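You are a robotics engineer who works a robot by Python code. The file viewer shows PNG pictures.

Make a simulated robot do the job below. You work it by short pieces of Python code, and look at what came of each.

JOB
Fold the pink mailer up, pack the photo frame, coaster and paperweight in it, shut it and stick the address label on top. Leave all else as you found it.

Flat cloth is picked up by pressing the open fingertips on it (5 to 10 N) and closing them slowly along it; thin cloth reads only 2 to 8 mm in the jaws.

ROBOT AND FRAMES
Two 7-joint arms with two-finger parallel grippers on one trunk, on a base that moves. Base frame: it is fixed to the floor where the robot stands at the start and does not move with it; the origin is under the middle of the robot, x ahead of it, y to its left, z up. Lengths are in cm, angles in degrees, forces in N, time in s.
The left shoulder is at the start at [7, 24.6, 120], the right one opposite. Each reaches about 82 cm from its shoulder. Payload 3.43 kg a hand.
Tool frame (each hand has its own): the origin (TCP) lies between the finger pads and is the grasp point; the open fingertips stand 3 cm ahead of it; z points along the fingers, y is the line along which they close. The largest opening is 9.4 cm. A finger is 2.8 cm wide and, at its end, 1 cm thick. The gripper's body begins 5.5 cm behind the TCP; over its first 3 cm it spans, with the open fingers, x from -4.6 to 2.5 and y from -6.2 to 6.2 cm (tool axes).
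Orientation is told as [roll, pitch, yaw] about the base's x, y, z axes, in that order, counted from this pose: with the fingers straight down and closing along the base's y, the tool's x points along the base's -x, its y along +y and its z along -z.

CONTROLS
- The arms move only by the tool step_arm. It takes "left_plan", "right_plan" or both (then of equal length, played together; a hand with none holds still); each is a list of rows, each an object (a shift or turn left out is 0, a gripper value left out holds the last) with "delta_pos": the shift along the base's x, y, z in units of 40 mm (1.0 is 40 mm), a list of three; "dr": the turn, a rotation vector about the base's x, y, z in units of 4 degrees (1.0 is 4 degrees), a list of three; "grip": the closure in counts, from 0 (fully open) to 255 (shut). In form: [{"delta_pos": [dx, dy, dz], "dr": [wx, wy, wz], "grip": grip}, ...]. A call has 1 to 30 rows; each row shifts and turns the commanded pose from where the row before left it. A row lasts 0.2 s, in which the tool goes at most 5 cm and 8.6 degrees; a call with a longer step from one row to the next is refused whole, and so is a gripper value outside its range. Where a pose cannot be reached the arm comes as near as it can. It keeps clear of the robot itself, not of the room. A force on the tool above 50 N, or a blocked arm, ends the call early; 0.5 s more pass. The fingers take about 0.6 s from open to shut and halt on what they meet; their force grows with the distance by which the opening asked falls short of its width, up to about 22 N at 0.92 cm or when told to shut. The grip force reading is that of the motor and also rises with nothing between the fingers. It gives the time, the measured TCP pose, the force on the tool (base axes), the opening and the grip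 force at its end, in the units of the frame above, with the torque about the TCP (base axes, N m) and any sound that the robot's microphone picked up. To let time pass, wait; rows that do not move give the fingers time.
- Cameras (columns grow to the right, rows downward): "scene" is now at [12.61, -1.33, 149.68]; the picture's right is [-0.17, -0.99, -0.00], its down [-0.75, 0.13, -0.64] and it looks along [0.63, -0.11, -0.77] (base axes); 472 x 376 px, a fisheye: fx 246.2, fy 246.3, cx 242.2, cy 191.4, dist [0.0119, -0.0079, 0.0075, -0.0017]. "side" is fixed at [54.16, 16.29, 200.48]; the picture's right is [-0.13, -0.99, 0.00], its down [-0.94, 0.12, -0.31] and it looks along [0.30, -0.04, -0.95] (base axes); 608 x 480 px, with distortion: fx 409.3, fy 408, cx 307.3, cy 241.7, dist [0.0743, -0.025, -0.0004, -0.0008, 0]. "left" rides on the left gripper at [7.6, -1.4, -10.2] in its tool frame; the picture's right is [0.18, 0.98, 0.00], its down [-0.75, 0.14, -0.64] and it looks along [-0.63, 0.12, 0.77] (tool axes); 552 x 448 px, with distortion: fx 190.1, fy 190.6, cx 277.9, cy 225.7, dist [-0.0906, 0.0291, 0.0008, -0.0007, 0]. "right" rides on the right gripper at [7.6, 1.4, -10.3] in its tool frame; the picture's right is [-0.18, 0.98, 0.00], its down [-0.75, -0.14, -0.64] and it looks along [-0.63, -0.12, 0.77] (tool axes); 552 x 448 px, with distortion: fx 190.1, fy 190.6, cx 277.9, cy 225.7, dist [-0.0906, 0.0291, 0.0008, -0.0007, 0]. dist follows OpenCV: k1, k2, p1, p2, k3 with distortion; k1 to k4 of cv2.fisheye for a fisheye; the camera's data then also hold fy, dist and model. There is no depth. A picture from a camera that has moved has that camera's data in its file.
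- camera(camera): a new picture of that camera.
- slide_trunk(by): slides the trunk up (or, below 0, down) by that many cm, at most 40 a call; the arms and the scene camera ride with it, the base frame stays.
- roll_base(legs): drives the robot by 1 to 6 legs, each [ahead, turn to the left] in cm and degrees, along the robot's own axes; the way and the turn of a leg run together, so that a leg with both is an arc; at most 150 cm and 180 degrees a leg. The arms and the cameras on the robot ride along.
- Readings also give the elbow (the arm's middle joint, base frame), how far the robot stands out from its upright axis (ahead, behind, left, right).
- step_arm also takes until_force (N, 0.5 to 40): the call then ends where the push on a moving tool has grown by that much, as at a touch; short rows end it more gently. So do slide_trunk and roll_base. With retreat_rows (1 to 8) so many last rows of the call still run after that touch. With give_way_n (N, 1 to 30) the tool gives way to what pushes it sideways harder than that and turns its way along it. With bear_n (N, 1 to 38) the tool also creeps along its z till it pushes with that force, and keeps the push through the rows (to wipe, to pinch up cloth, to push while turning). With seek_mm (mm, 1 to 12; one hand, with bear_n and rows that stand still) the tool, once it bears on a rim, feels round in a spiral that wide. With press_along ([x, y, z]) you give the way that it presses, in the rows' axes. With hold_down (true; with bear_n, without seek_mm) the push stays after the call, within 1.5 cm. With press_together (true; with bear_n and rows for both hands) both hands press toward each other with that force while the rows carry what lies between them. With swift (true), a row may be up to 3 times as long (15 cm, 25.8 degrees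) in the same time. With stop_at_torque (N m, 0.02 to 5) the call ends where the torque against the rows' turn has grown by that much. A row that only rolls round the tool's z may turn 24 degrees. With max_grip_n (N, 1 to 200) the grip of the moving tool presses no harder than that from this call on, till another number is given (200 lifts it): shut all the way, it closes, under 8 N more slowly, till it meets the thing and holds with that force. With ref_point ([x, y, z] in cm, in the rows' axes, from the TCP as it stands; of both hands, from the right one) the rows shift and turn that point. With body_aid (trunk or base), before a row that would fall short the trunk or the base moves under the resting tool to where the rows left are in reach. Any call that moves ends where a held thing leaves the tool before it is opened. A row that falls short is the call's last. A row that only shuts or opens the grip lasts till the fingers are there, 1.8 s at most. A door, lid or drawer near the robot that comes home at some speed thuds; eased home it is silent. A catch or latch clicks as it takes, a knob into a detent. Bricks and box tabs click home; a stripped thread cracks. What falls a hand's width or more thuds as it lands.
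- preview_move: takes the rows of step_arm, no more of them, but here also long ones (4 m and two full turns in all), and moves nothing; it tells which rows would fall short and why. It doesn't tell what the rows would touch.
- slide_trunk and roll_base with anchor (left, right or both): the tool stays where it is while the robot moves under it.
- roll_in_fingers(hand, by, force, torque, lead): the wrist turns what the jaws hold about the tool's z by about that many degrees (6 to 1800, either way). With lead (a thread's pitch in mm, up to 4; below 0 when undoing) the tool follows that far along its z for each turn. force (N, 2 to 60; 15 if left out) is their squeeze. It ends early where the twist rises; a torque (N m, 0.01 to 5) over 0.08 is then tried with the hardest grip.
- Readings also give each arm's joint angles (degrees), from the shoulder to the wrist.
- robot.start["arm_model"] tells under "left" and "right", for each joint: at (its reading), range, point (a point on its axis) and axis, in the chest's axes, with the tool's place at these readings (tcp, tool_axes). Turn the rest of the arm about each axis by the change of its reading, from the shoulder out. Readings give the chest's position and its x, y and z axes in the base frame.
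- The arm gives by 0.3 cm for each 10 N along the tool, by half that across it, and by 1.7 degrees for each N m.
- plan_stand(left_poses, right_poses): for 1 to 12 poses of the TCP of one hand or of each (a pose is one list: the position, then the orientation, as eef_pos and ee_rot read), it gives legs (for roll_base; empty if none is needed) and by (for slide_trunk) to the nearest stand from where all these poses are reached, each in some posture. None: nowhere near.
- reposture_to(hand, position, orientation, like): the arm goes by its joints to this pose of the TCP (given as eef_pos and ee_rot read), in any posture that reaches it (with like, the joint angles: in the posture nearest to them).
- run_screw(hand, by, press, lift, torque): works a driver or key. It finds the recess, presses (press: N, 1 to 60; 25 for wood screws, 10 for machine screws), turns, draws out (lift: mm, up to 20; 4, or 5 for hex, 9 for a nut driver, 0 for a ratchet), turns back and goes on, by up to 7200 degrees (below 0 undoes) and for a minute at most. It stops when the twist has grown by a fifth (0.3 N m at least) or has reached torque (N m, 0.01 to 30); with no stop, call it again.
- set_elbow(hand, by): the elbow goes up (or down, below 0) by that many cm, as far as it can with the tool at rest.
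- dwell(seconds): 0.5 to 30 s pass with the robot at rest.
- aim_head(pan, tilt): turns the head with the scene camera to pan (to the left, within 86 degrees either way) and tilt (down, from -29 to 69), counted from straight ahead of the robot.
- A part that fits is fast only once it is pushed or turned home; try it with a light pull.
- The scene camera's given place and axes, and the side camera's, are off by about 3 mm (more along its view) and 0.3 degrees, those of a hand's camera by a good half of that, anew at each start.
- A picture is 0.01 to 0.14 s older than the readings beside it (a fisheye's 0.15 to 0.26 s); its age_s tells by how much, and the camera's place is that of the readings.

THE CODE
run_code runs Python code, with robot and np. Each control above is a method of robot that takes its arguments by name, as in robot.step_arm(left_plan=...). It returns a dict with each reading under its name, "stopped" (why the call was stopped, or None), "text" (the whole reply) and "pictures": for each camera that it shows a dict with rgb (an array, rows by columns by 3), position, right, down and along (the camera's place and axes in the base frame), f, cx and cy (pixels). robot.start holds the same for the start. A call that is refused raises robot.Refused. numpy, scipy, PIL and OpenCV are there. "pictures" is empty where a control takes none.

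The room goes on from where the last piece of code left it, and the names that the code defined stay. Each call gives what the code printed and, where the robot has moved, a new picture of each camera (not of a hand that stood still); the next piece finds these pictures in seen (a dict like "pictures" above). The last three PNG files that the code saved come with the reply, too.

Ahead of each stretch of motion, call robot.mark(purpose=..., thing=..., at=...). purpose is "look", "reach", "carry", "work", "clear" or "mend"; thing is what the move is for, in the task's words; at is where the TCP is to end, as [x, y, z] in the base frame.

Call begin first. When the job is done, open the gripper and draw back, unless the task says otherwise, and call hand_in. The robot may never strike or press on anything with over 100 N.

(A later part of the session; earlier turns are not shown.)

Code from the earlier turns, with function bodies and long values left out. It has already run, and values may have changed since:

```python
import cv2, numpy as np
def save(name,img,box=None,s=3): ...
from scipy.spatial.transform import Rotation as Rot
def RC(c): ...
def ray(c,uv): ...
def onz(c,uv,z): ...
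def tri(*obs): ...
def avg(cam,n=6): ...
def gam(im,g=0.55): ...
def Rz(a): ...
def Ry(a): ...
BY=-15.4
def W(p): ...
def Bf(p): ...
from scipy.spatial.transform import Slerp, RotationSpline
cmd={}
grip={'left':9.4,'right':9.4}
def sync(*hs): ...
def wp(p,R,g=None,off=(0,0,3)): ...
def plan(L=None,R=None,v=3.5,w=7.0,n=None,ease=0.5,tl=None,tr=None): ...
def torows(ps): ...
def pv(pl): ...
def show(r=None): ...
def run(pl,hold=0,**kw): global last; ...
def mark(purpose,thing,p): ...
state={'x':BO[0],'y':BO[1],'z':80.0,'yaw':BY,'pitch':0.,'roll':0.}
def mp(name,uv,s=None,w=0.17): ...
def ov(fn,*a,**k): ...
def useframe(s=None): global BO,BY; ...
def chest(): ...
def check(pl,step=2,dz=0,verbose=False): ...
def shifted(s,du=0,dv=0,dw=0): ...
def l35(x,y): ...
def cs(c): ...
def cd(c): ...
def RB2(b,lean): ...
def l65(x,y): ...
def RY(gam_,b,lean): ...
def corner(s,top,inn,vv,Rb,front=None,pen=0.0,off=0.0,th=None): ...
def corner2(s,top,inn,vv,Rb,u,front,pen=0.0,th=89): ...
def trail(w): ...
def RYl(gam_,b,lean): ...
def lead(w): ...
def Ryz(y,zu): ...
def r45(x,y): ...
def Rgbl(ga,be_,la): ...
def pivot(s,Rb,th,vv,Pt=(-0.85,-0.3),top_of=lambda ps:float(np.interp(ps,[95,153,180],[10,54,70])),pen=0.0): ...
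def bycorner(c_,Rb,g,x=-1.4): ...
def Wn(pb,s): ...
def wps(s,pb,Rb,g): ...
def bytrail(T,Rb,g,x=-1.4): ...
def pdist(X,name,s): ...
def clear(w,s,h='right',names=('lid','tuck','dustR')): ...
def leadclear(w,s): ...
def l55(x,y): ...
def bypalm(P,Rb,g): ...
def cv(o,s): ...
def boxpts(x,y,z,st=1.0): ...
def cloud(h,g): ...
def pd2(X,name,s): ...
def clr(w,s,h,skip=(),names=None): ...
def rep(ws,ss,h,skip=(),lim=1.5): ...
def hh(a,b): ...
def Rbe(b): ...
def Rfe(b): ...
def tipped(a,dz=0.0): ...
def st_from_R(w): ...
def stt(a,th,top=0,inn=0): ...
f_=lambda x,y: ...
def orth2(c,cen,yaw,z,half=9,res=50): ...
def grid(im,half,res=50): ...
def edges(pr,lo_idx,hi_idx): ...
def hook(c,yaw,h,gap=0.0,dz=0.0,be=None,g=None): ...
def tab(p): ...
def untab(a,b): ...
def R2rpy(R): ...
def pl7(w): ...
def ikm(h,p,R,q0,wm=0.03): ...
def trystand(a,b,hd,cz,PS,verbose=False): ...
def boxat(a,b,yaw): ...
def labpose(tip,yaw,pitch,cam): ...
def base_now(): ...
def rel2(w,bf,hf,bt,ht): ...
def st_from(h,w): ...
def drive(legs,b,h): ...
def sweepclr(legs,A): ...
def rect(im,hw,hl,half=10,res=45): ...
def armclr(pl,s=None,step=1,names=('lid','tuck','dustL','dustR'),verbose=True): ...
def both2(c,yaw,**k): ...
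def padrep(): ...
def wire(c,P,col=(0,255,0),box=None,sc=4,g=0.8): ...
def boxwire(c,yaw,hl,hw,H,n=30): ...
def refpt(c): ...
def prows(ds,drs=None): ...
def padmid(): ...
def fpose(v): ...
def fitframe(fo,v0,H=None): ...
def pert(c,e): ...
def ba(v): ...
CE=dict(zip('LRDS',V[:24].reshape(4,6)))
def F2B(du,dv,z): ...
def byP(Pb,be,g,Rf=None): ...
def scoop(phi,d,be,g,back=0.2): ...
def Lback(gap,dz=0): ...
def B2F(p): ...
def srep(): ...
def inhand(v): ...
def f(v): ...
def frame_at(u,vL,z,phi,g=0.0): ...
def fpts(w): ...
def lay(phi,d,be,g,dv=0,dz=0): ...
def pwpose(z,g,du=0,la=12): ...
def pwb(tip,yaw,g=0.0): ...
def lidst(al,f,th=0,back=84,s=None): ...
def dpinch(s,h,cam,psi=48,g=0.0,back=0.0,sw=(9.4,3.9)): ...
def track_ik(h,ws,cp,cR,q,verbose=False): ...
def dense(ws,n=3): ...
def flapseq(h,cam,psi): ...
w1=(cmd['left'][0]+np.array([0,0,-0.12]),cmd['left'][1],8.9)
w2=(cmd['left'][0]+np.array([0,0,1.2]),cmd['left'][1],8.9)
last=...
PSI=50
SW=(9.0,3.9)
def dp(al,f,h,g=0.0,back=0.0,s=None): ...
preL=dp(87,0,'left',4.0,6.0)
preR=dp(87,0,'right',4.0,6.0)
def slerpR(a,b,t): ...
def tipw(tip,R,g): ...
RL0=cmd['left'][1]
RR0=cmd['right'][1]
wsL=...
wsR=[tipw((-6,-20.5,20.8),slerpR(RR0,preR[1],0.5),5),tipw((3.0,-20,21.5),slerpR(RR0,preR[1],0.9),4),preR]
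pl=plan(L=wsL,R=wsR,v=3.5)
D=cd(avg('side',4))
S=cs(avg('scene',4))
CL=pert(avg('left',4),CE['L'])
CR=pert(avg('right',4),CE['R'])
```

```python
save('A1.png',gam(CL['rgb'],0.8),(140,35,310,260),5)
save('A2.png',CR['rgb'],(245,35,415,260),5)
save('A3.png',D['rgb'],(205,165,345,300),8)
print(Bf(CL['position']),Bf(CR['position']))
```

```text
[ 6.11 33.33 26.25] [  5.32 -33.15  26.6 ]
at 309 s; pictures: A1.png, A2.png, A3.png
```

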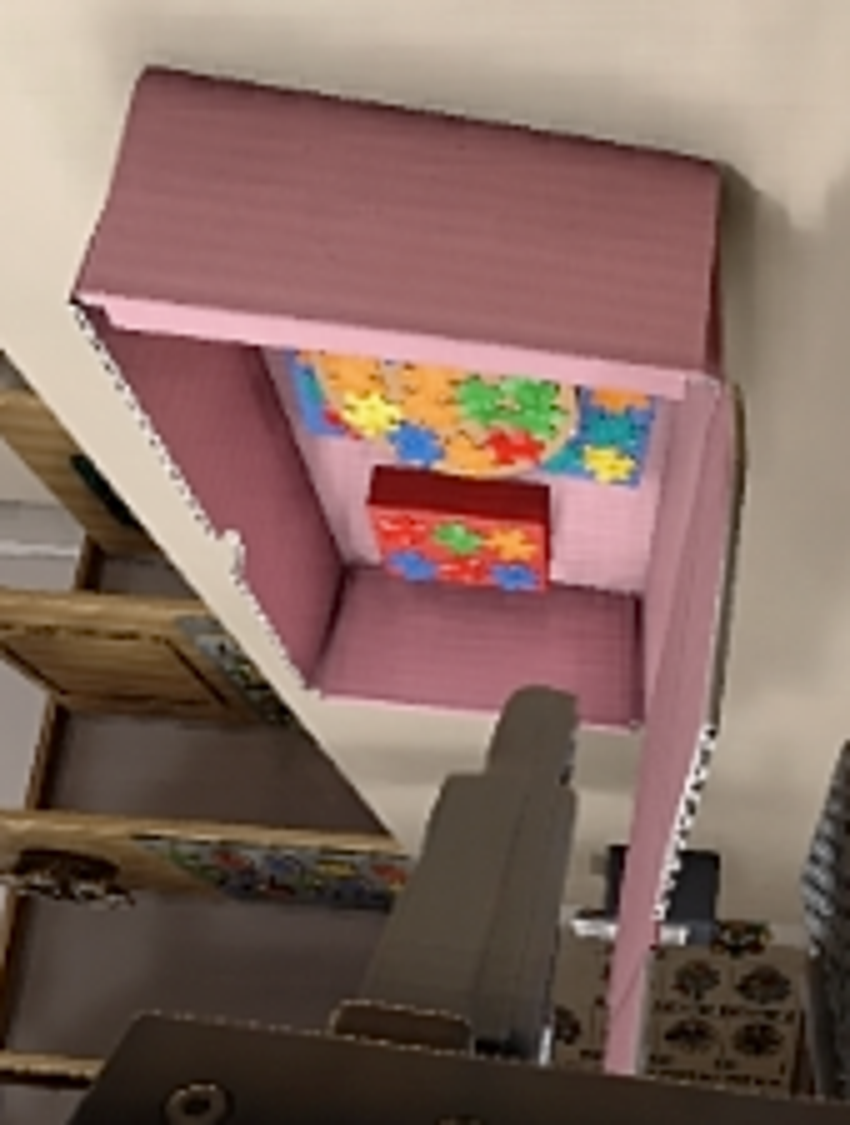

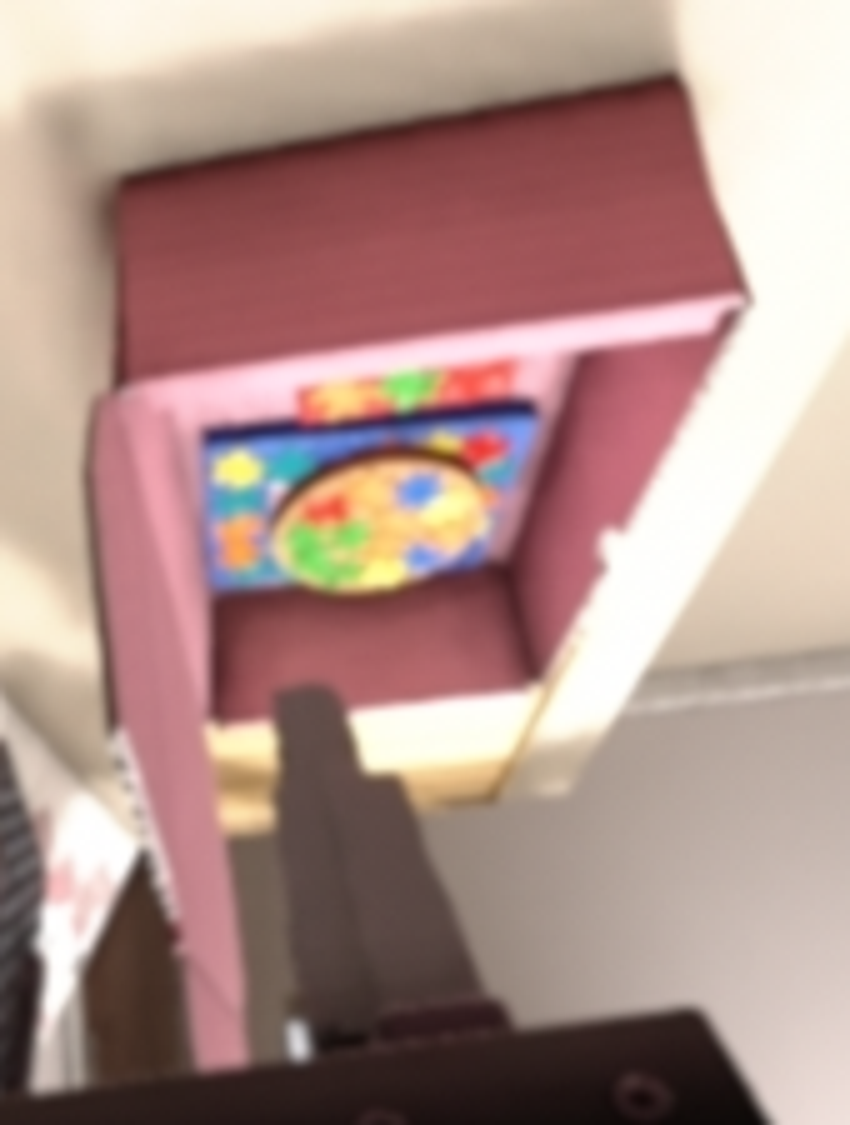

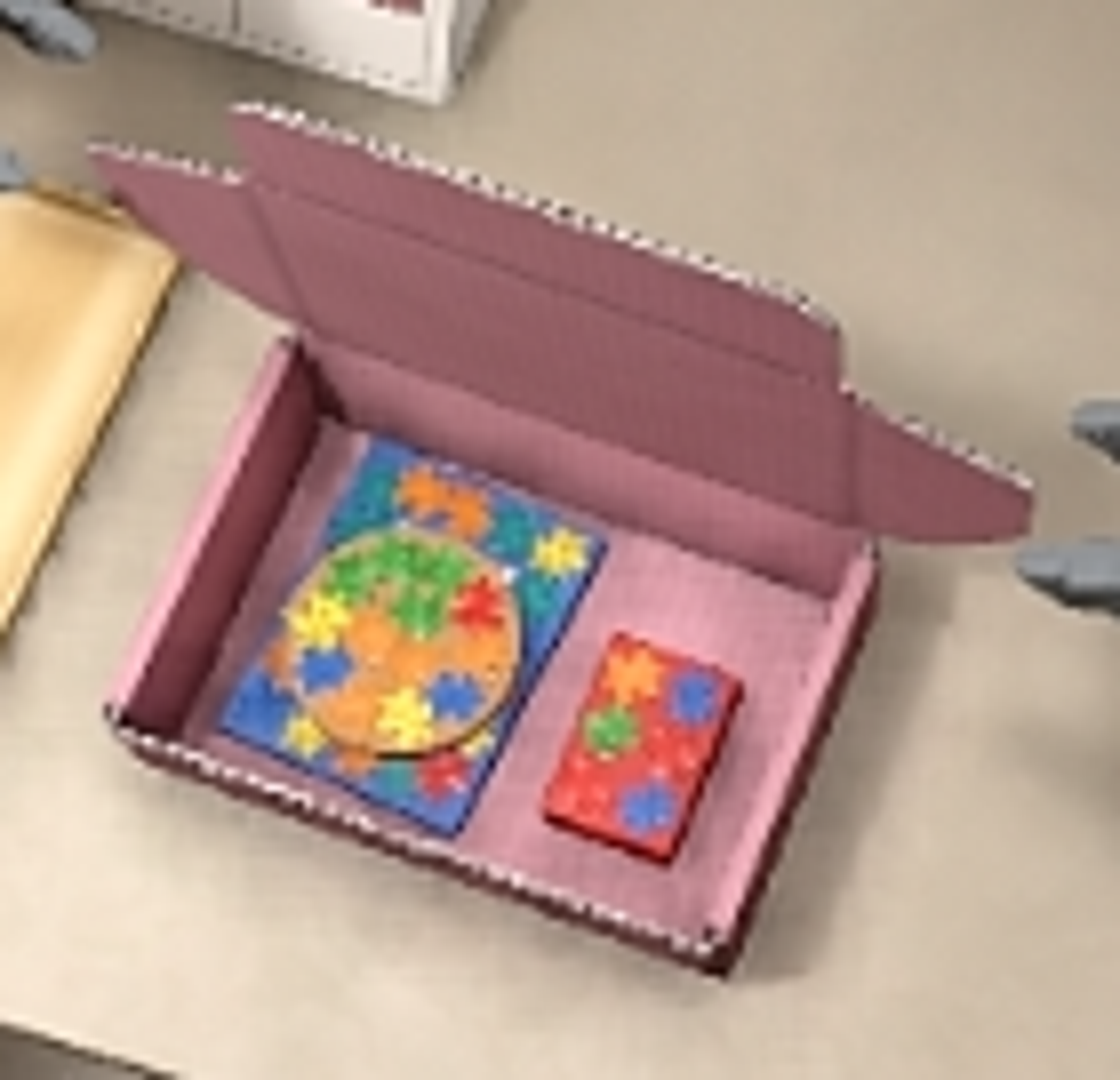

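```python
fl=cv((140,35),5); fr=cv((245,35),5); fd=cv((205,165),8)
def onv(c,uv,v):
    d=ray(c,uv)[0]; p=Bf(c['position']); db=Rz(BY).T@d; t=(v-p[1])/db[1]; return p+t*db
def onh(c,uv,h): return Bf(onz(c,uv,80+h)[0])
print('L bottom',onh(CL,fl(147,68),0.1),onh(CL,fl(720,165),0.1)); print('R bottom',onh(CR,fr(678,76),0.1),onh(CR,fr(120,183),0.1))
print('L top outer',onh(CL,fl(78,291),7.55),onh(CL,fl(705,372),7.55)); print('R top outer',onh(CR,fr(745,292),7.55),onh(CR,fr(122,385),7.55))
print('L top inner front',tri((CL,fl(108,322)),(CR,fr(532,682)))[1],Bf(tri((CL,fl(108,322)),(CR,fr(532,682)))[0]),'back',Bf(tri((CL,fl(685,398)),(CR,fr(213,722)))[0]))
print('R top inner front',Bf(tri((CL,fl(315,688)),(CR,fr(712,326)))[0]),'back',Bf(tri((CL,fl(635,722)),(CR,fr(160,410)))[0]))
print('flap root',onv(CL,fl(728,385),10.9),onv(CR,fr(102,395),-10.7))
print('flap 8.15',onv(CL,fl(708,728),17.3),onv(CR,fr(118,735),-17.1))
print('flap 12.05',onv(CL,fl(660,915),17.2),onv(CR,fr(175,925),-17.0))
for o in [((CL,fl(660,915)),(D,fd(88,152))),((CR,fr(175,925)),(D,fd(1033,492))),((CL,fl(728,385)),(D,fd(300,333))),((CR,fr(102,395)),(D,fd(857,528)))]:
    X,e=tri(*o); print(Bf(X),np.round(e,1))
print('model',Bf(mp('dustL',[(26.9,17),(23,17.1),(15.1,10.6)],w=0.09)))
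print('lid corners side',onh(D,fd(243,180),22.2),onh(D,fd(850,392),22.2),onh(D,fd(300,333),7.6),onh(D,fd(857,528),7.6))
```

```text
L bottom [-7.26 12.38  0.1 ] [ 8.09 12.5   0.1 ]
R bottom [ -7.41 -12.08   0.1 ] [  7.9  -11.74   0.1 ]
L top outer [-7.38 12.7   7.55] [ 8.07 12.94  7.55]
R top outer [ -7.52 -12.48   7.55] [  8.15 -12.23   7.55]
L top inner front [0.4240332857105523, 0.22769218558758125] [-7.67 10.89  6.77] back [ 7.79 11.23  6.94]
R top inner front [ -7.4  -10.91   7.  ] back [  7.76 -10.48   7.04]
flap root [ 8.94 10.9   5.99] [  8.95 -10.7    6.38]
flap 8.15 [ 8.19 17.3  19.18] [  7.98 -17.1   19.53]
flap 12.05 [ 7.58 17.2  22.7 ] [  7.18 -17.    23.13]
[ 7.16 15.94 22.23] [6.1 2.2]
[  6.85 -17.22  23.07] [3.7 1.3]
[ 8.65 11.6   6.53] [1.6 0.7]
[  8.96 -10.61   6.3 ] [0.1 0. ]
model [[ 7.68 17.   19.48]
 [ 7.89 17.1  15.59]
 [ 8.3  10.6   7.7 ]]
lid corners side [ 7.53 10.75 22.2 ] [  7.89 -10.48  22.2 ] [ 8.07 11.28  7.6 ] [  8.51 -10.75   7.6 ]
at 309 s; pictures: none, as the robot has not moved
```

```python
for o in [((CL,fl(708,728)),(D,fd(88,152))),((CR,fr(118,735)),(D,fd(1033,492))),((CL,fl(660,915)),(D,fd(243,180))),((CR,fr(175,925)),(D,fd(850,392)))]:
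    X,e=tri(*o); print(Bf(X),np.round(e,1))
print(onv(CL,fl(660,915),10.8),onv(CR,fr(175,925),-10.4))
s2=dict(state); d=Rz(BY)@np.array([0.35,0.2,0]); s2['x']+=d[0]; s2['y']+=d[1]; s2['lid']=8.7
print(Bf(mp('dustL',[(26.9,17),(29.2,10.6),(15.1,10.6)],s2,w=0.09)))
ov('A1.png',CL,s2,box=(140,35,310,260),sc=5); ov('A2.png',CR,s2,box=(245,35,415,260),sc=5)
```

```text
[ 7.98 17.16 19.04] [2.7 0.9]
[  7.92 -16.99  19.45] [0.8 0.3]
[ 8.01 11.08 21.3 ] [1.1 0.5]
[  8.   -10.42  21.74] [0.5 0.2]
[ 8.17 10.8  21.29] [  7.94 -10.4   21.71]
[[ 8.1  17.2  19.49]
 [ 7.99 10.8  21.78]
 [ 8.65 10.8   7.7 ]]
at 309 s; pictures: A1.png, A2.png
```

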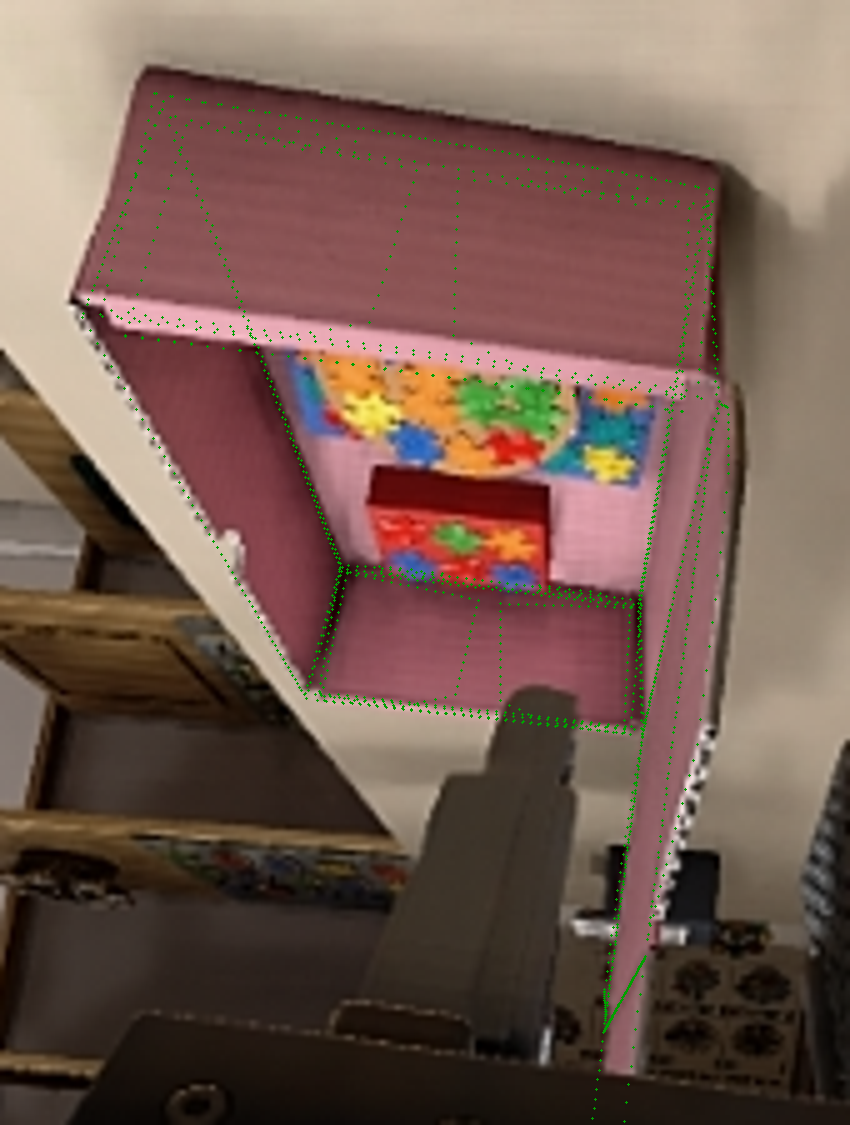

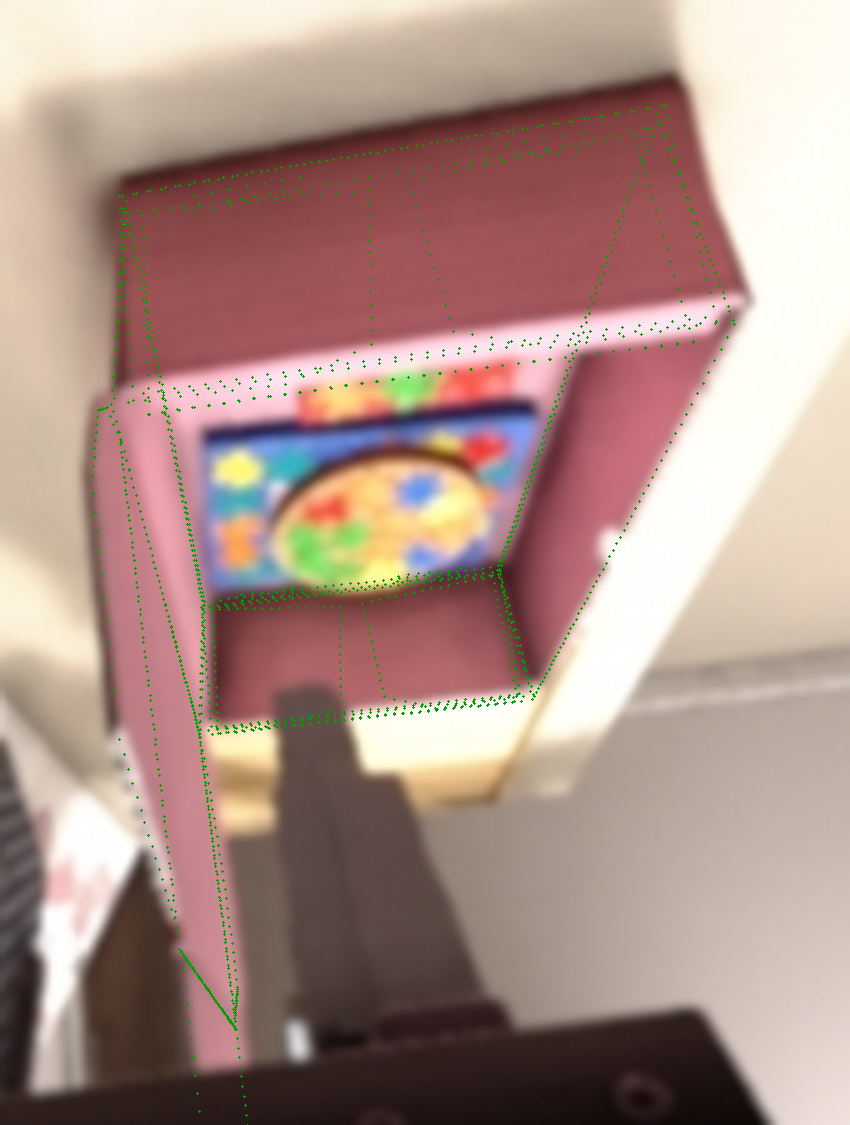

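```python
state.update(shifted(state,0.35,0.17,-0.1)); state['lid']=8.7; useframe()
AL0=180-84-8.7
seq=[(AL0,0),(86.5,12),(86,25),(85,38),(84,50),(82.5,63),(81,75),(79,87),(76,97),(70,97),(65,97),(60,97),(54,97),(49,97),(44,96)]
wsL=[dp(AL0,0,'left',3.0,3.0)]+[dp(a,f,'left',0.5) for a,f in seq]; wsR=[dp(AL0,0,'right',3.0,3.0)]+[dp(a,f,'right',0.5) for a,f in seq]
sts=[lidst(AL0,0)]+[lidst(a,f) for a,f in seq]
print('L'); rep(wsL[::2]+wsL[-1:],sts[::2]+sts[-1:],'left',skip=('dustL',),lim=2.5)
print([round(float(hh(a,b)),1) for a,b in zip(wsL,wsR)])
plx={'left':[(cmd['left'][0],cmd['left'][1],4)]+wsL,'right':[(cmd['right'][0],cmd['right'][1],4)]+wsR}
pv(plx); print(armclr(plx,[sts[0]]+sts,step=3))
```

```text
L
  tip [ 7.8 16.4 18.6] g 3.0 {}
  tip [ 7.  14.4 16.3] g 0.5 {}
  tip [ 5.1 13.7 16.1] g 0.5 {}
  tip [ 3.7 12.4 15.8] g 0.5 {}
  tip [ 2.8 10.8 15.4] g 0.5 {}
  tip [ 1.6 10.1 14.5] g 0.5 {}
  tip [ 0.5 10.1 13.2] g 0.5 {}
  tip [-0.5 10.1 11.6] g 0.5 {}
  tip [-0.9 10.2 10.8] g 0.5 {'B:front': 1.9, 'F:front': 2.4, 'B:feL': 2.1, 'F:feL': 2.2, 'B:outL': 2.4, 'F:outL': 2.0, 'F:topL': 2.0, 'F:inL': 2.0, 'B:table': 1.8}
[30.7, 26.9, 26.7, 26.2, 25.5, 23.4, 19.4, 15.8, 11.6, 5.0, 5.0, 5.0, 5.0, 5.0, 5.0, 5.6]
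preview(16 rows): every row is in reach
   l [129.  42.  28.  86.   5. -58. -74.] e0.0 elbow [-22.  45.  51.] wrist [ 6. 32. 38.] lid 18.4
   l [127.  38.  26.  95.   3. -34. -75.] e0.0 elbow [-21.  43.  51.] wrist [ 3. 28. 33.] lid 12.4
   l [139.  28.  18. 120.   9.  17. -67.] e0.0 elbow [-22.  39.  57.] wrist [-8. 22. 32.] lid 12.4
   l [134.   9.  29. 122.  27.  59. -56.] e0.0 elbow [-20.  29.  57.] wrist [-14.  12.  29.] lid 12.4
   l [127.  -7.  28. 121.  19.  84. -41.] e0.0 elbow [-20.  21.  54.] wrist [-19.   8.  23.] lid 12.4
   l [115. -21.  21. 116.   6. 109. -37.] e0.0 elbow [-20.  14.  48.] wrist [-22.   8.  15.] lid 10.6
   l [109. -21.  19. 113.  -2. 119. -42.] e0.0 elbow [-19.  14.  45.] wrist [-23.   9.  12.] lid 9.2
   r [ 88.  34.  91.  54. -24. -95. -55.] e0.0 elbow [-27. -37.  38.] wrist [  6. -33.  38.] lid 18.6
   r [ 85.  39.  88.  70. -37. -71. -48.] e0.0 elbow [-29. -39.  37.] wrist [  3. -28.  33.] lid 12.4
   r [ 90.  52.  78. 104. -94. -40.  20.] e0.0 elbow [-34. -43.  39.] wrist [ -8. -22.  32.] lid 12.4
   r [  78.   44.   86.  116. -132.  -76.   98.] e0.0 elbow [-31. -40.  34.] wrist [-14. -12.  29.] lid 12.4
   r [  69.   40.   83.  119. -155.  -89.  124.] e0.0 elbow [-31. -39.  30.] wrist [-19.  -8.  23.] lid 12.4
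   r [  87.   27.   49.  115. -162. -105.  164.] e0.0 elbow [-26. -34.  36.] wrist [-22.  -8.  15.] lid 12.4
   r [  86.   24.   45.  112. -162. -111.  170.] e0.2 elbow [-25. -33.  35.] wrist [-23.  -8.  13.] lid 12.1
{'left': [18.4, 12.4, 12.4, 12.4, 12.4, 10.6, 9.2], 'right': [18.6, 12.4, 12.4, 12.4, 12.4, 12.4, 12.1]}
at 309 s; pictures: scene, side
```

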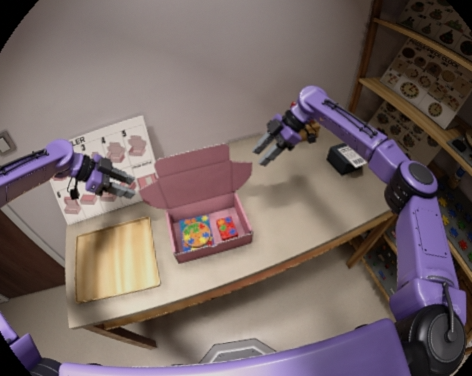

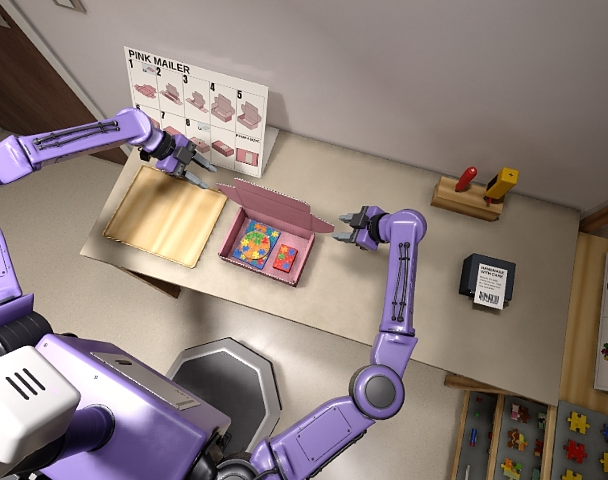

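```python
def pvw(L=None,R=None):
    d={}
    if L: d['left_plan']=torows([(cmd['left'][0],cmd['left'][1],grip['left'])]+L)
    if R: d['right_plan']=torows([(cmd['right'][0],cmd['right'][1],grip['right'])]+R)
    return robot.preview_move(**d)['text']
ex=[(40,96),(36,96),(30,96),(24,96)]
print(pvw(wsL+[dp(a,f,'left',0.5) for a,f in ex],wsR+[dp(a,f,'right',0.5) for a,f in ex]))
Rv90=Rgbl(-90,0,0); print(Rv90)
later=[dp(44,96,'right',2.5,5),wp((-9,-11,18),slerpR(Rz(BY).T@wsR[-1][1],Rv90,0.4),5),wp((-6,-4,27),Rv90,7),wp((-2.5,2,21.5),Rv90,7),wp((-1.8,2,14),Rv90,6.4),wp((-3.5,2,9.5),Ry(-24)@Rv90,6.4),wp((-5.5,2,7.5),Rv90,9.4)]
print(Ry(-24)@Rv90)
print(pvw(None,wsR+later))
cp,cR=chest()
for q0 in ([88,34,91,54,-24,-95,-55.],[115,33,33,55,14,-80,-79.]):
    print(q0); track_ik('right',wsR[::2]+wsR[-1:]+dense([wsR[-1]]+later),cp,cR,np.array(q0),verbose=True)
```

```text
every row is in reach
[[-0. -1. -0.]
 [-1.  0.  0.]
 [ 0.  0. -1.]]
[[-0.   -0.91  0.41]
 [-1.    0.    0.  ]
 [-0.   -0.41 -0.91]]
right hand would fall short: row 18, 19, 20, 21, 22, 23 (row 18: joint 5, 7 at its end (1 is at the shoulder); short by 2.3 cm and 13.0 degrees; another posture of the arm reaches the last pose; with body_aid the robot looks for a place from which the rows are in reach)
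[88, 34, 91, 54, -24, -95, -55.0]
    r [ 86.  31.  91.  52. -25. -92. -56.] e0.0 elbow [ 33. -37.  -2.] wrist [ 65. -27.  -4.]
    r [ 85.  39.  88.  70. -37. -71. -48.] e0.0 elbow [ 31. -40.  -2.] wrist [ 61. -26.  -6.]
    r [ 89.  50.  80.  96. -69. -43. -11.] e0.0 elbow [ 28. -45.  -1.] wrist [ 53. -23.  -7.]
    r [  84.   52.   83.  111. -116.  -49.   53.] e0.0 elbow [ 27. -46.  -2.] wrist [ 46. -18.  -8.]
    r [  77.   44.   87.  116. -132.  -76.   98.] e0.0 elbow [ 29. -43.  -5.] wrist [ 42. -12. -10.]
    r [  75.   40.   81.  118. -145.  -88.  122.] e0.0 elbow [ 30. -41.  -7.] wrist [ 38.  -9. -14.]
    r [  97.   29.   50.  119. -150.  -93.  154.] e0.0 elbow [ 34. -37.   1.] wrist [ 35.  -9. -18.]
    r [  88.   27.   48.  115. -161. -105.  165.] e0.0 elbow [ 34. -36.  -3.] wrist [ 33. -10. -24.]
    r [  86.   24.   45.  112. -162. -111.  170.] e0.7 elbow [ 34. -34.  -4.] wrist [ 33. -10. -26.]
    r [  82.   28.   47.  120. -162. -120.  170.] e0.9 elbow [ 33. -36.  -6.] wrist [ 28. -10. -26.]
    r [ 117.   22.   26.  136. -162.  -92.  162.] e0.0 elbow [ 33. -34.  10.] wrist [ 28. -16. -18.]
    r [ 107.   62.   53.  142. -148.  -55.   80.] e0.3 elbow [ 22. -49.   3.] wrist [ 31. -19.  -9.]
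    r [120.  51.  58. 132. -98. -52.  38.] e0.0 elbow [ 25. -46.   9.] wrist [ 37. -16.  -1.]
    r [119.  38.  69. 114. -59. -72.  10.] e0.0 elbow [ 29. -40.  11.] wrist [ 43. -10.   5.]
    r [119.  20.  72.  91. -33. -99.  -3.] e0.0 elbow [ 32. -32.  13.] wrist [49. -3. 10.]
    r [110.   7.  71.  77. -38. -95.  -5.] e0.0 elbow [ 35. -25.   9.] wrist [51.  3.  4.]
    r [103.   5.  68.  75. -46. -87.  -8.] e0.0 elbow [ 36. -24.   5.] wrist [52.  4. -3.]
    r [103.  11.  62. 100. -89. -70.  18.] e0.0 elbow [ 35. -27.   5.] wrist [ 41.   2. -10.]
    r [ 94.   9.  69.  83. -59. -84.  -2.] e0.0 elbow [ 36. -26.   1.] wrist [ 48.   3. -10.]
[115, 33, 33, 55, 14, -80, -79.0]
    r [108.  22.  39.  52.  19. -80. -78.] e0.0 elbow [ 34. -34.   6.] wrist [ 65. -27.  -4.]
    r [114.  25.  35.  70.  14. -56. -79.] e0.0 elbow [ 33. -35.   9.] wrist [ 61. -26.  -6.]
    r [126.  27.  26.  96.  14. -18. -77.] e0.0 elbow [ 30. -37.  13.] wrist [ 53. -23.  -7.]
    r [130.  24.  27. 111.  16.  17. -74.] e0.0 elbow [ 29. -35.  15.] wrist [ 46. -18.  -8.]
    r [128.  15.  31. 116.  19.  47. -65.] e0.0 elbow [ 31. -30.  16.] wrist [ 42. -12. -10.]
    r [124.   8.  32. 118.   8.  69. -54.] e0.0 elbow [ 32. -27.  14.] wrist [ 38.  -9. -14.]
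    r [119.   1.  27. 119.  -7.  86. -47.] e0.0 elbow [ 34. -24.  12.] wrist [ 35.  -9. -19.]
    r [110.  -3.  24. 115. -24. 107. -50.] e0.0 elbow [ 35. -22.   7.] wrist [ 33. -10. -24.]
    r [104.  -3.  23. 112. -33. 116. -55.] e0.0 elbow [ 36. -22.   4.] wrist [ 33. -10. -27.]
    r [103.  -3.  24. 120. -41. 129. -63.] e0.0 elbow [ 36. -22.   4.] wrist [ 28. -10. -27.]
    r [123.   7.  20. 136. -33.  95. -60.] e0.0 elbow [ 33. -27.  13.] wrist [ 28. -16. -18.]
    r [147.  10.  15. 142. -24.  50. -51.] e0.3 elbow [ 25. -29.  23.] wrist [ 31. -19.  -9.]
    r [158.   9.  20. 132.  -1.   6. -57.] e0.0 elbow [ 21. -28.  26.] wrist [ 37. -16.  -1.]
    r [152.  12.  32. 114. -21. -37. -27.] e0.0 elbow [ 23. -29.  24.] wrist [ 43. -10.   5.]
    r [144.   3.  40.  91.  -6. -75. -32.] e0.0 elbow [ 26. -24.  22.] wrist [49. -3. 10.]
    r [127.  -4.  47.  77. -16. -77. -23.] e0.0 elbow [ 31. -21.  16.] wrist [51.  3.  4.]
    r [116.  -3.  49.  75. -28. -72. -21.] e0.0 elbow [ 34. -21.  11.] wrist [52.  4. -3.]
    r [121.  -3.  44. 100. -79. -46.  15.] e0.0 elbow [ 33. -21.  13.] wrist [ 41.   2. -10.]
    r [106.   2.  55.  83. -48. -70. -10.] e0.0 elbow [ 35. -23.   6.] wrist [ 48.   3. -10.]
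at 309 s; pictures: scene, side
```

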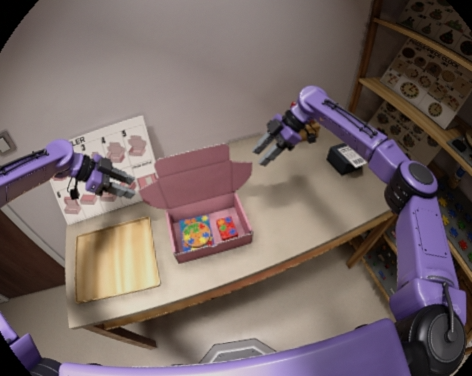

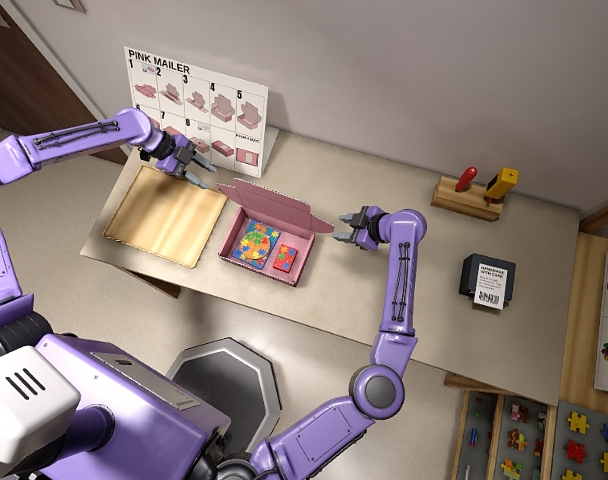

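```python
mark('reach','pink mailer side flaps',wsR[1][0])
last=robot.set_elbow(hand='right',by=8.0); sync('right'); show(); print(last['right_elbow'],chest()[0])
print(pvw(wsL+[dp(a,f,'left',0.5) for a,f in ex],wsR+[dp(a,f,'right',0.5) for a,f in ex]))
print(pvw(None,wsR+later))
```

```text
t 310.5 stopped: None []
  l tip [ 7.25 18.13 21.08] z [ 0.04 -0.64 -0.77] x [ 0.04  0.77 -0.64] F [-0.02 -0.58 -0.1 ] T [-0.04 -0.01  0.03] w 4.04 gf 0.0 dev 0.08 0.3 q [128.  41.  28.  85.   6. -58. -74.]
  r tip [  6.95 -18.55  21.2 ] z [ 0.04  0.64 -0.77] x [ 0.03 -0.77 -0.64] F [-0.14  0.26  0.5 ] T [-0.02 -0.   -0.01] w 4.07 gf 0.0 dev 0.00 0.0 q [108.  28.  48.  55.   9. -84. -73.]
  >> stops so far: 1
[51.38, 5.25, 125.73] [ 47.16  53.88 119.52]
every row is in reach
every row is in reach
at 310 s; pictures: scene, side
```

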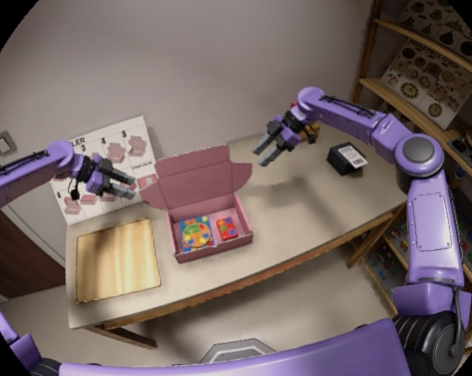

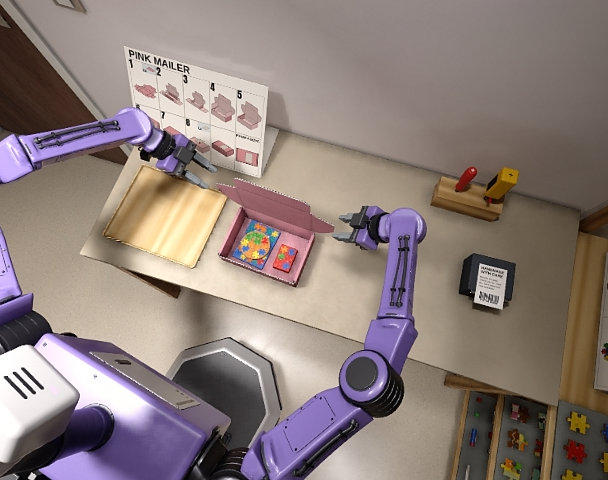

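```python
grip['left']=4.0; grip['right']=4.0
pl=plan(L=[dp(AL0,0,'left',3.2,3.5),dp(AL0,0,'left',2.0)],R=[dp(AL0,0,'right',3.2,3.5),dp(AL0,0,'right',2.0)],v=1.5)
for h in pl: pl[h]=pl[h]+[pl[h][-1],(pl[h][-1][0],pl[h][-1][1],0.0)]
run(pl,hold=1,max_grip_n=16)
```

```text
t 312.8 stopped: None []
  l tip [ 7.92 14.72 16.39] z [ 0.03 -0.64 -0.77] x [ 0.04  0.77 -0.64] F [-0.94  0.05  0.6 ] T [0.01 0.05 0.  ] w 0.63 gf 17.6 dev 0.23 0.5 q [120.  37.  32.  82.   7. -52. -78.]
  r tip [  8.14 -14.38  16.43] z [ 0.03  0.64 -0.76] x [ 0.03 -0.76 -0.64] F [-0.04  0.89  0.3 ] T [ 0.03  0.05 -0.03] w 0.67 gf 16.8 dev 0.30 0.4 q [102.  22.  49.  51.   9. -78. -75.]
  >> left joints allow a turn about the tool's z of: [120.0, -280.0]
  >> right joints allow a turn about the tool's z of: [260.0, -110.0]
  >> stops so far: 1
at 313 s; pictures: scene, right, left, side
```

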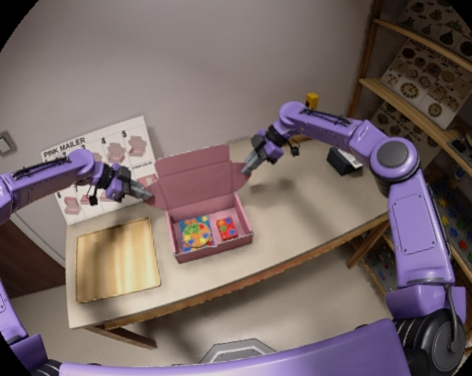

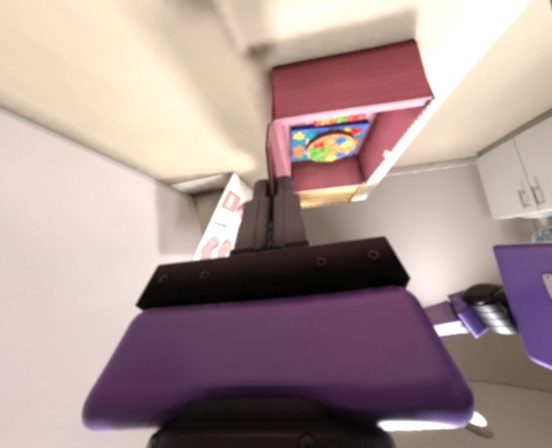

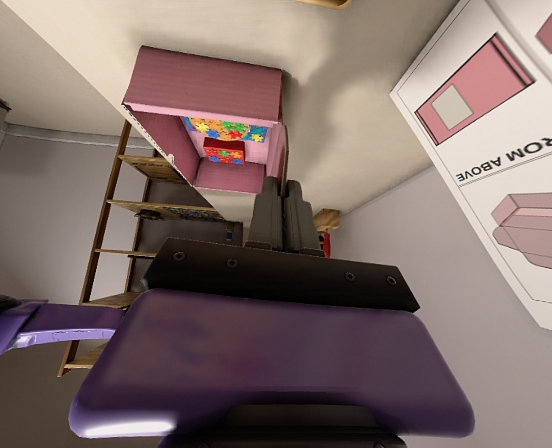

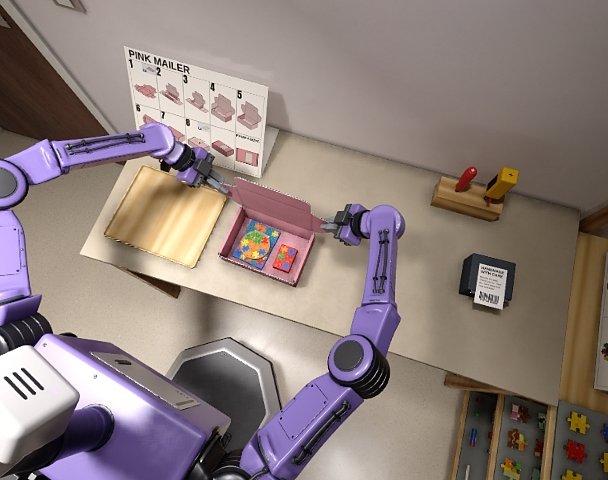

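```python
CARD=pert(avg('left',6),CE['L'])
save('A1.png',CARD['rgb'],(395,15,552,190),6)
def flapplan(path):
    return {'left':[(cmd['left'][0],cmd['left'][1],0.0)]+[dp(a,f,'left') for a,f in path],'right':[(cmd['right'][0],cmd['right'][1],0.0)]+[dp(a,f,'right') for a,f in path]}
N=20; ts=np.linspace(0,1,N+1)[1:]; ts=0.5*ts+0.5*(3*ts**2-2*ts**3)
path=[(AL0-(AL0-77)*t**1.7,97*t) for t in ts]
pl=flapplan(path)
if pv(pl):
    mark('work','pink mailer side flaps',pl['left'][-1][0]); run(pl,hold=2)
    state.update(lidst(77,97))
    CL=pert(avg('left',3),CE['L']); CR=pert(avg('right',3),CE['R'])
    ov('A2.png',CL,state,box=(60,0,500,300),sc=2.6); ov('A3.png',CR,state,box=(60,0,500,300),sc=2.6)
```

```text
preview(20 rows): every row is in reach
t 317.9 stopped: None []
  l tip [ 2.45 10.19 15.27] z [ 0.79  0.07 -0.6 ] x [-0.6  -0.09 -0.8 ] F [-0.97  1.75 -0.8 ] T [ 0.   -0.09 -0.02] w 0.63 gf 17.4 dev 0.11 0.3 q [131.   4.  31. 119.  32.  67. -53.]
  r tip [  2.49 -10.23  15.48] z [ 0.79 -0.08 -0.6 ] x [-0.59  0.1  -0.8 ] F [-0.98 -2.37  4.2 ] T [0.04 0.05 0.01] w 0.66 gf 16.9 dev 0.24 0.4 q [132.   1.  28. 115.  25.  51. -49.]
  >> left joints allow a turn about the tool's z of: [70.0, -340.0]
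  >> right joints allow a turn about the tool's z of: [340.0, -40.0]
  >> stops so far: 1
at 318 s; pictures: scene, right, left, side, A1.png, A2.png, A3.png
```

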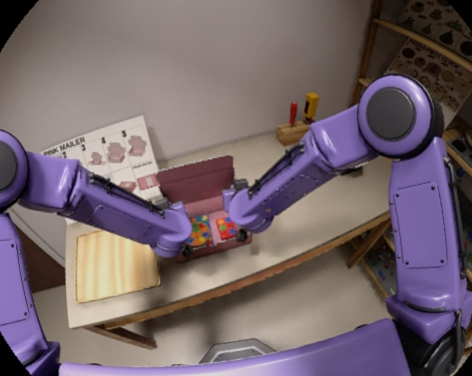

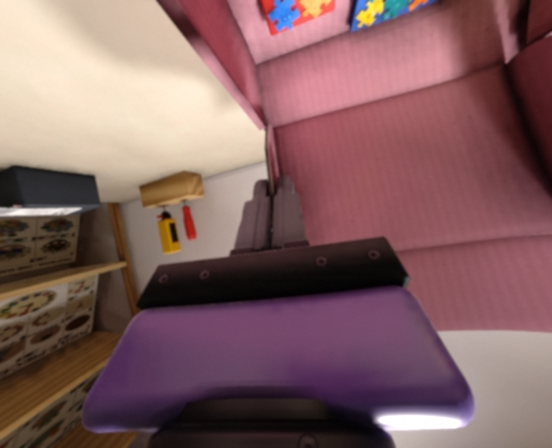

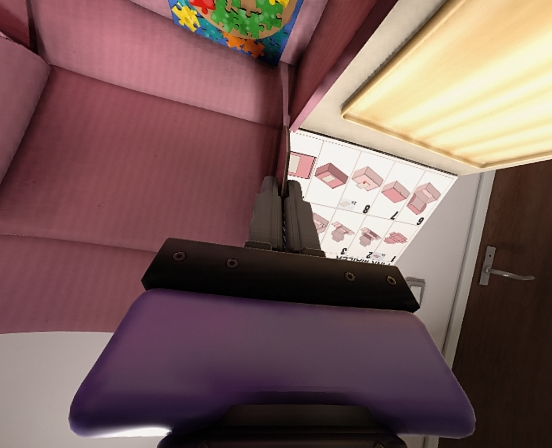

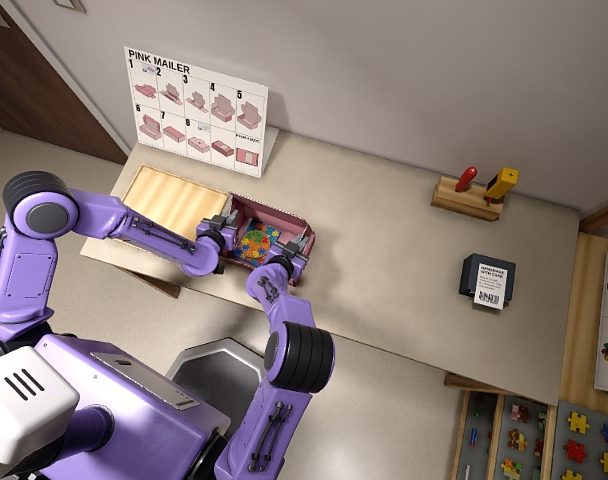

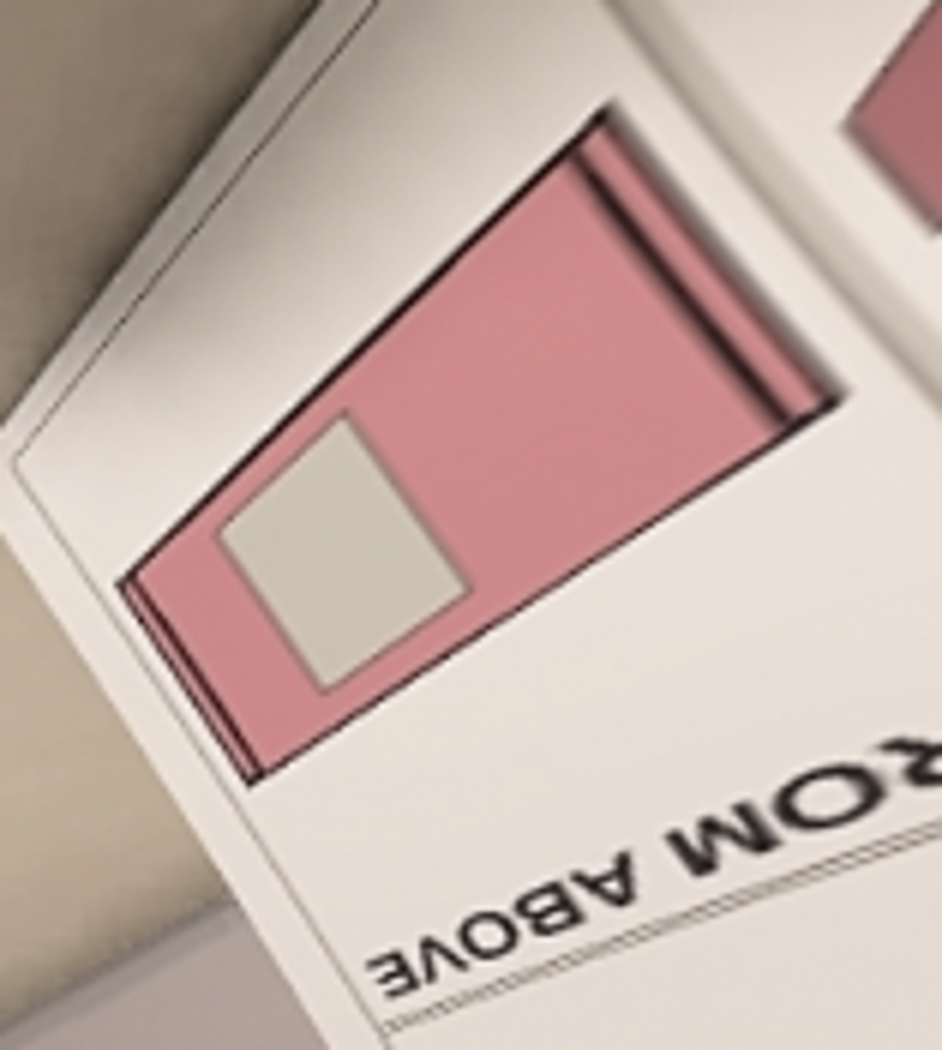

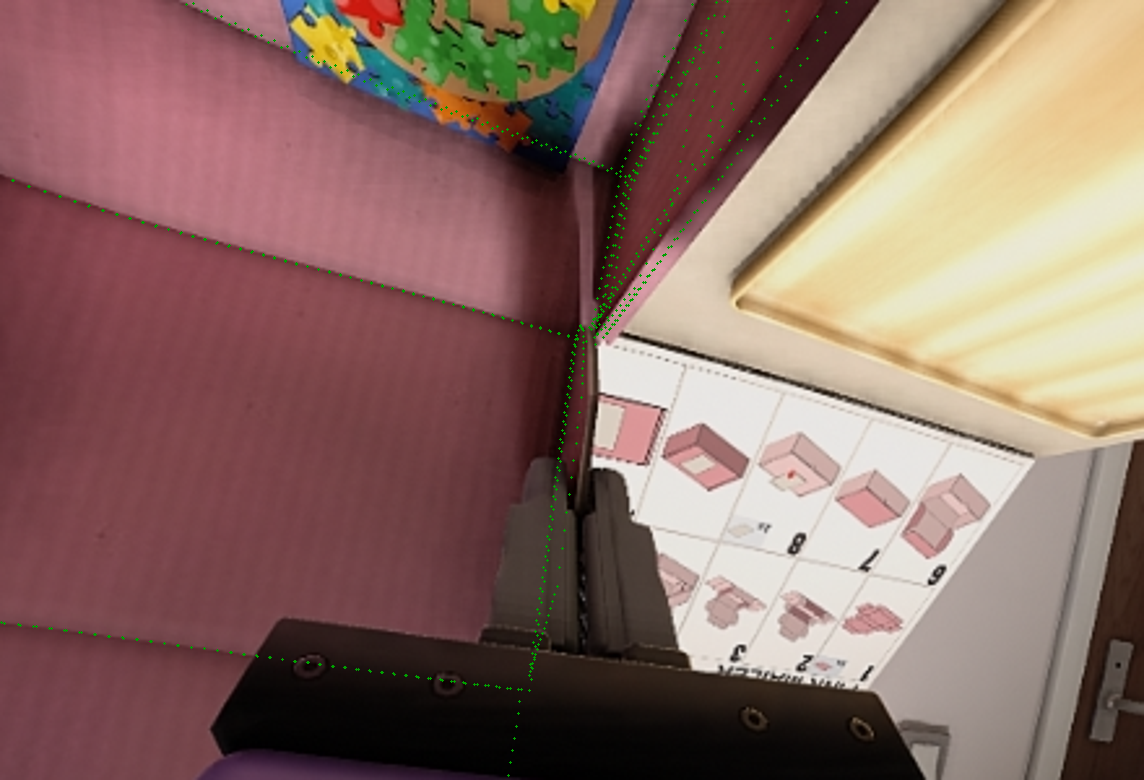

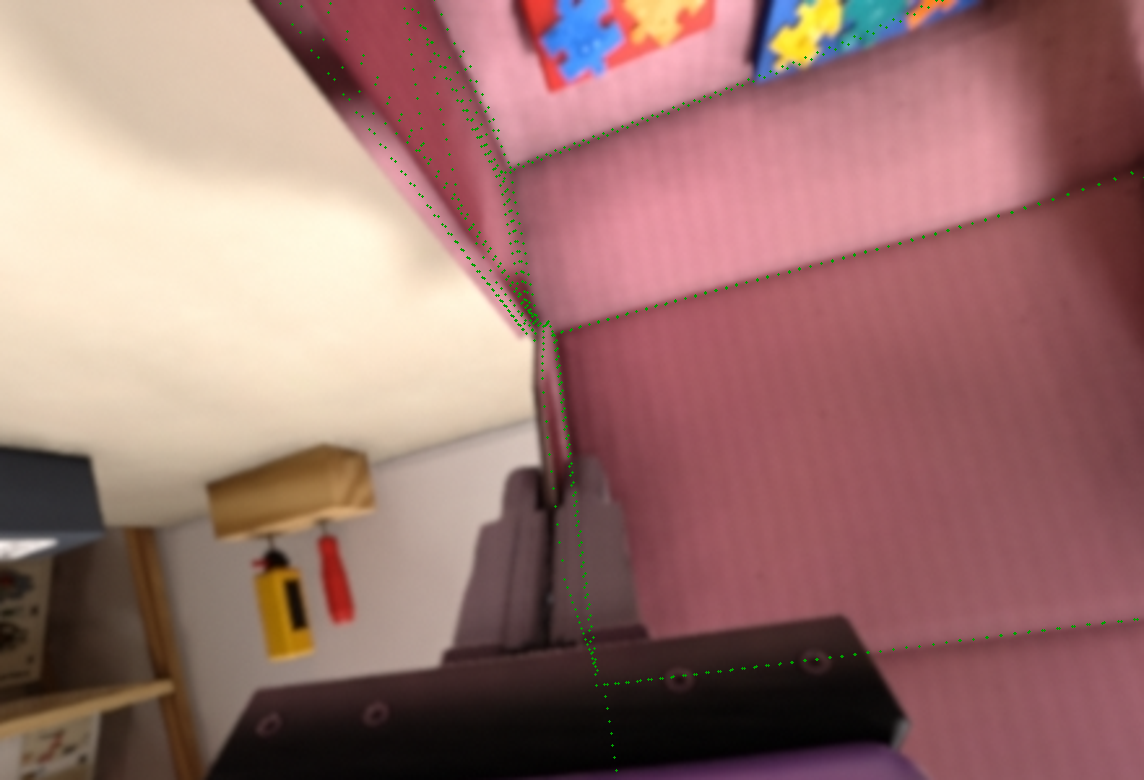

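```python
save('A1.png',gam(CL['rgb'],0.6),(240,30,350,170),8)
save('A2.png',gam(CR['rgb'],0.8),(210,30,320,170),8)
fc=cv((395,15),6)
def und(c,uv):
    d=ray(c,uv)[0]@RC(c).T; return d[:2]/d[2]
src=np.float32([und(CARD,fc(*p)) for p in [(610,103),(117,584),(252,787),(845,397)]])
dst=np.float32([(-8.0,12.3),(-8.0,-12.3),(8.0,-12.3),(8.0,12.3)])
H=cv2.getPerspectiveTransform(src,dst)
P=np.float32([und(CARD,fc(*p)) for p in [(345,408),(216,534),(325,694),(474,591),(570,152),(787,430),(129,577),(263,776)]])
print(cv2.perspectiveTransform(P[None],H)[0].round(2))
```

```text
[[ -6.05   1.72]
 [ -5.85  -6.09]
 [  5.86  -6.11]
 [  5.96   1.66]
 [ -7.65  11.09]
 [  7.86  11.07]
 [ -7.76 -11.45]
 [  7.81 -11.39]]
at 318 s; pictures: A1.png, A2.png
```

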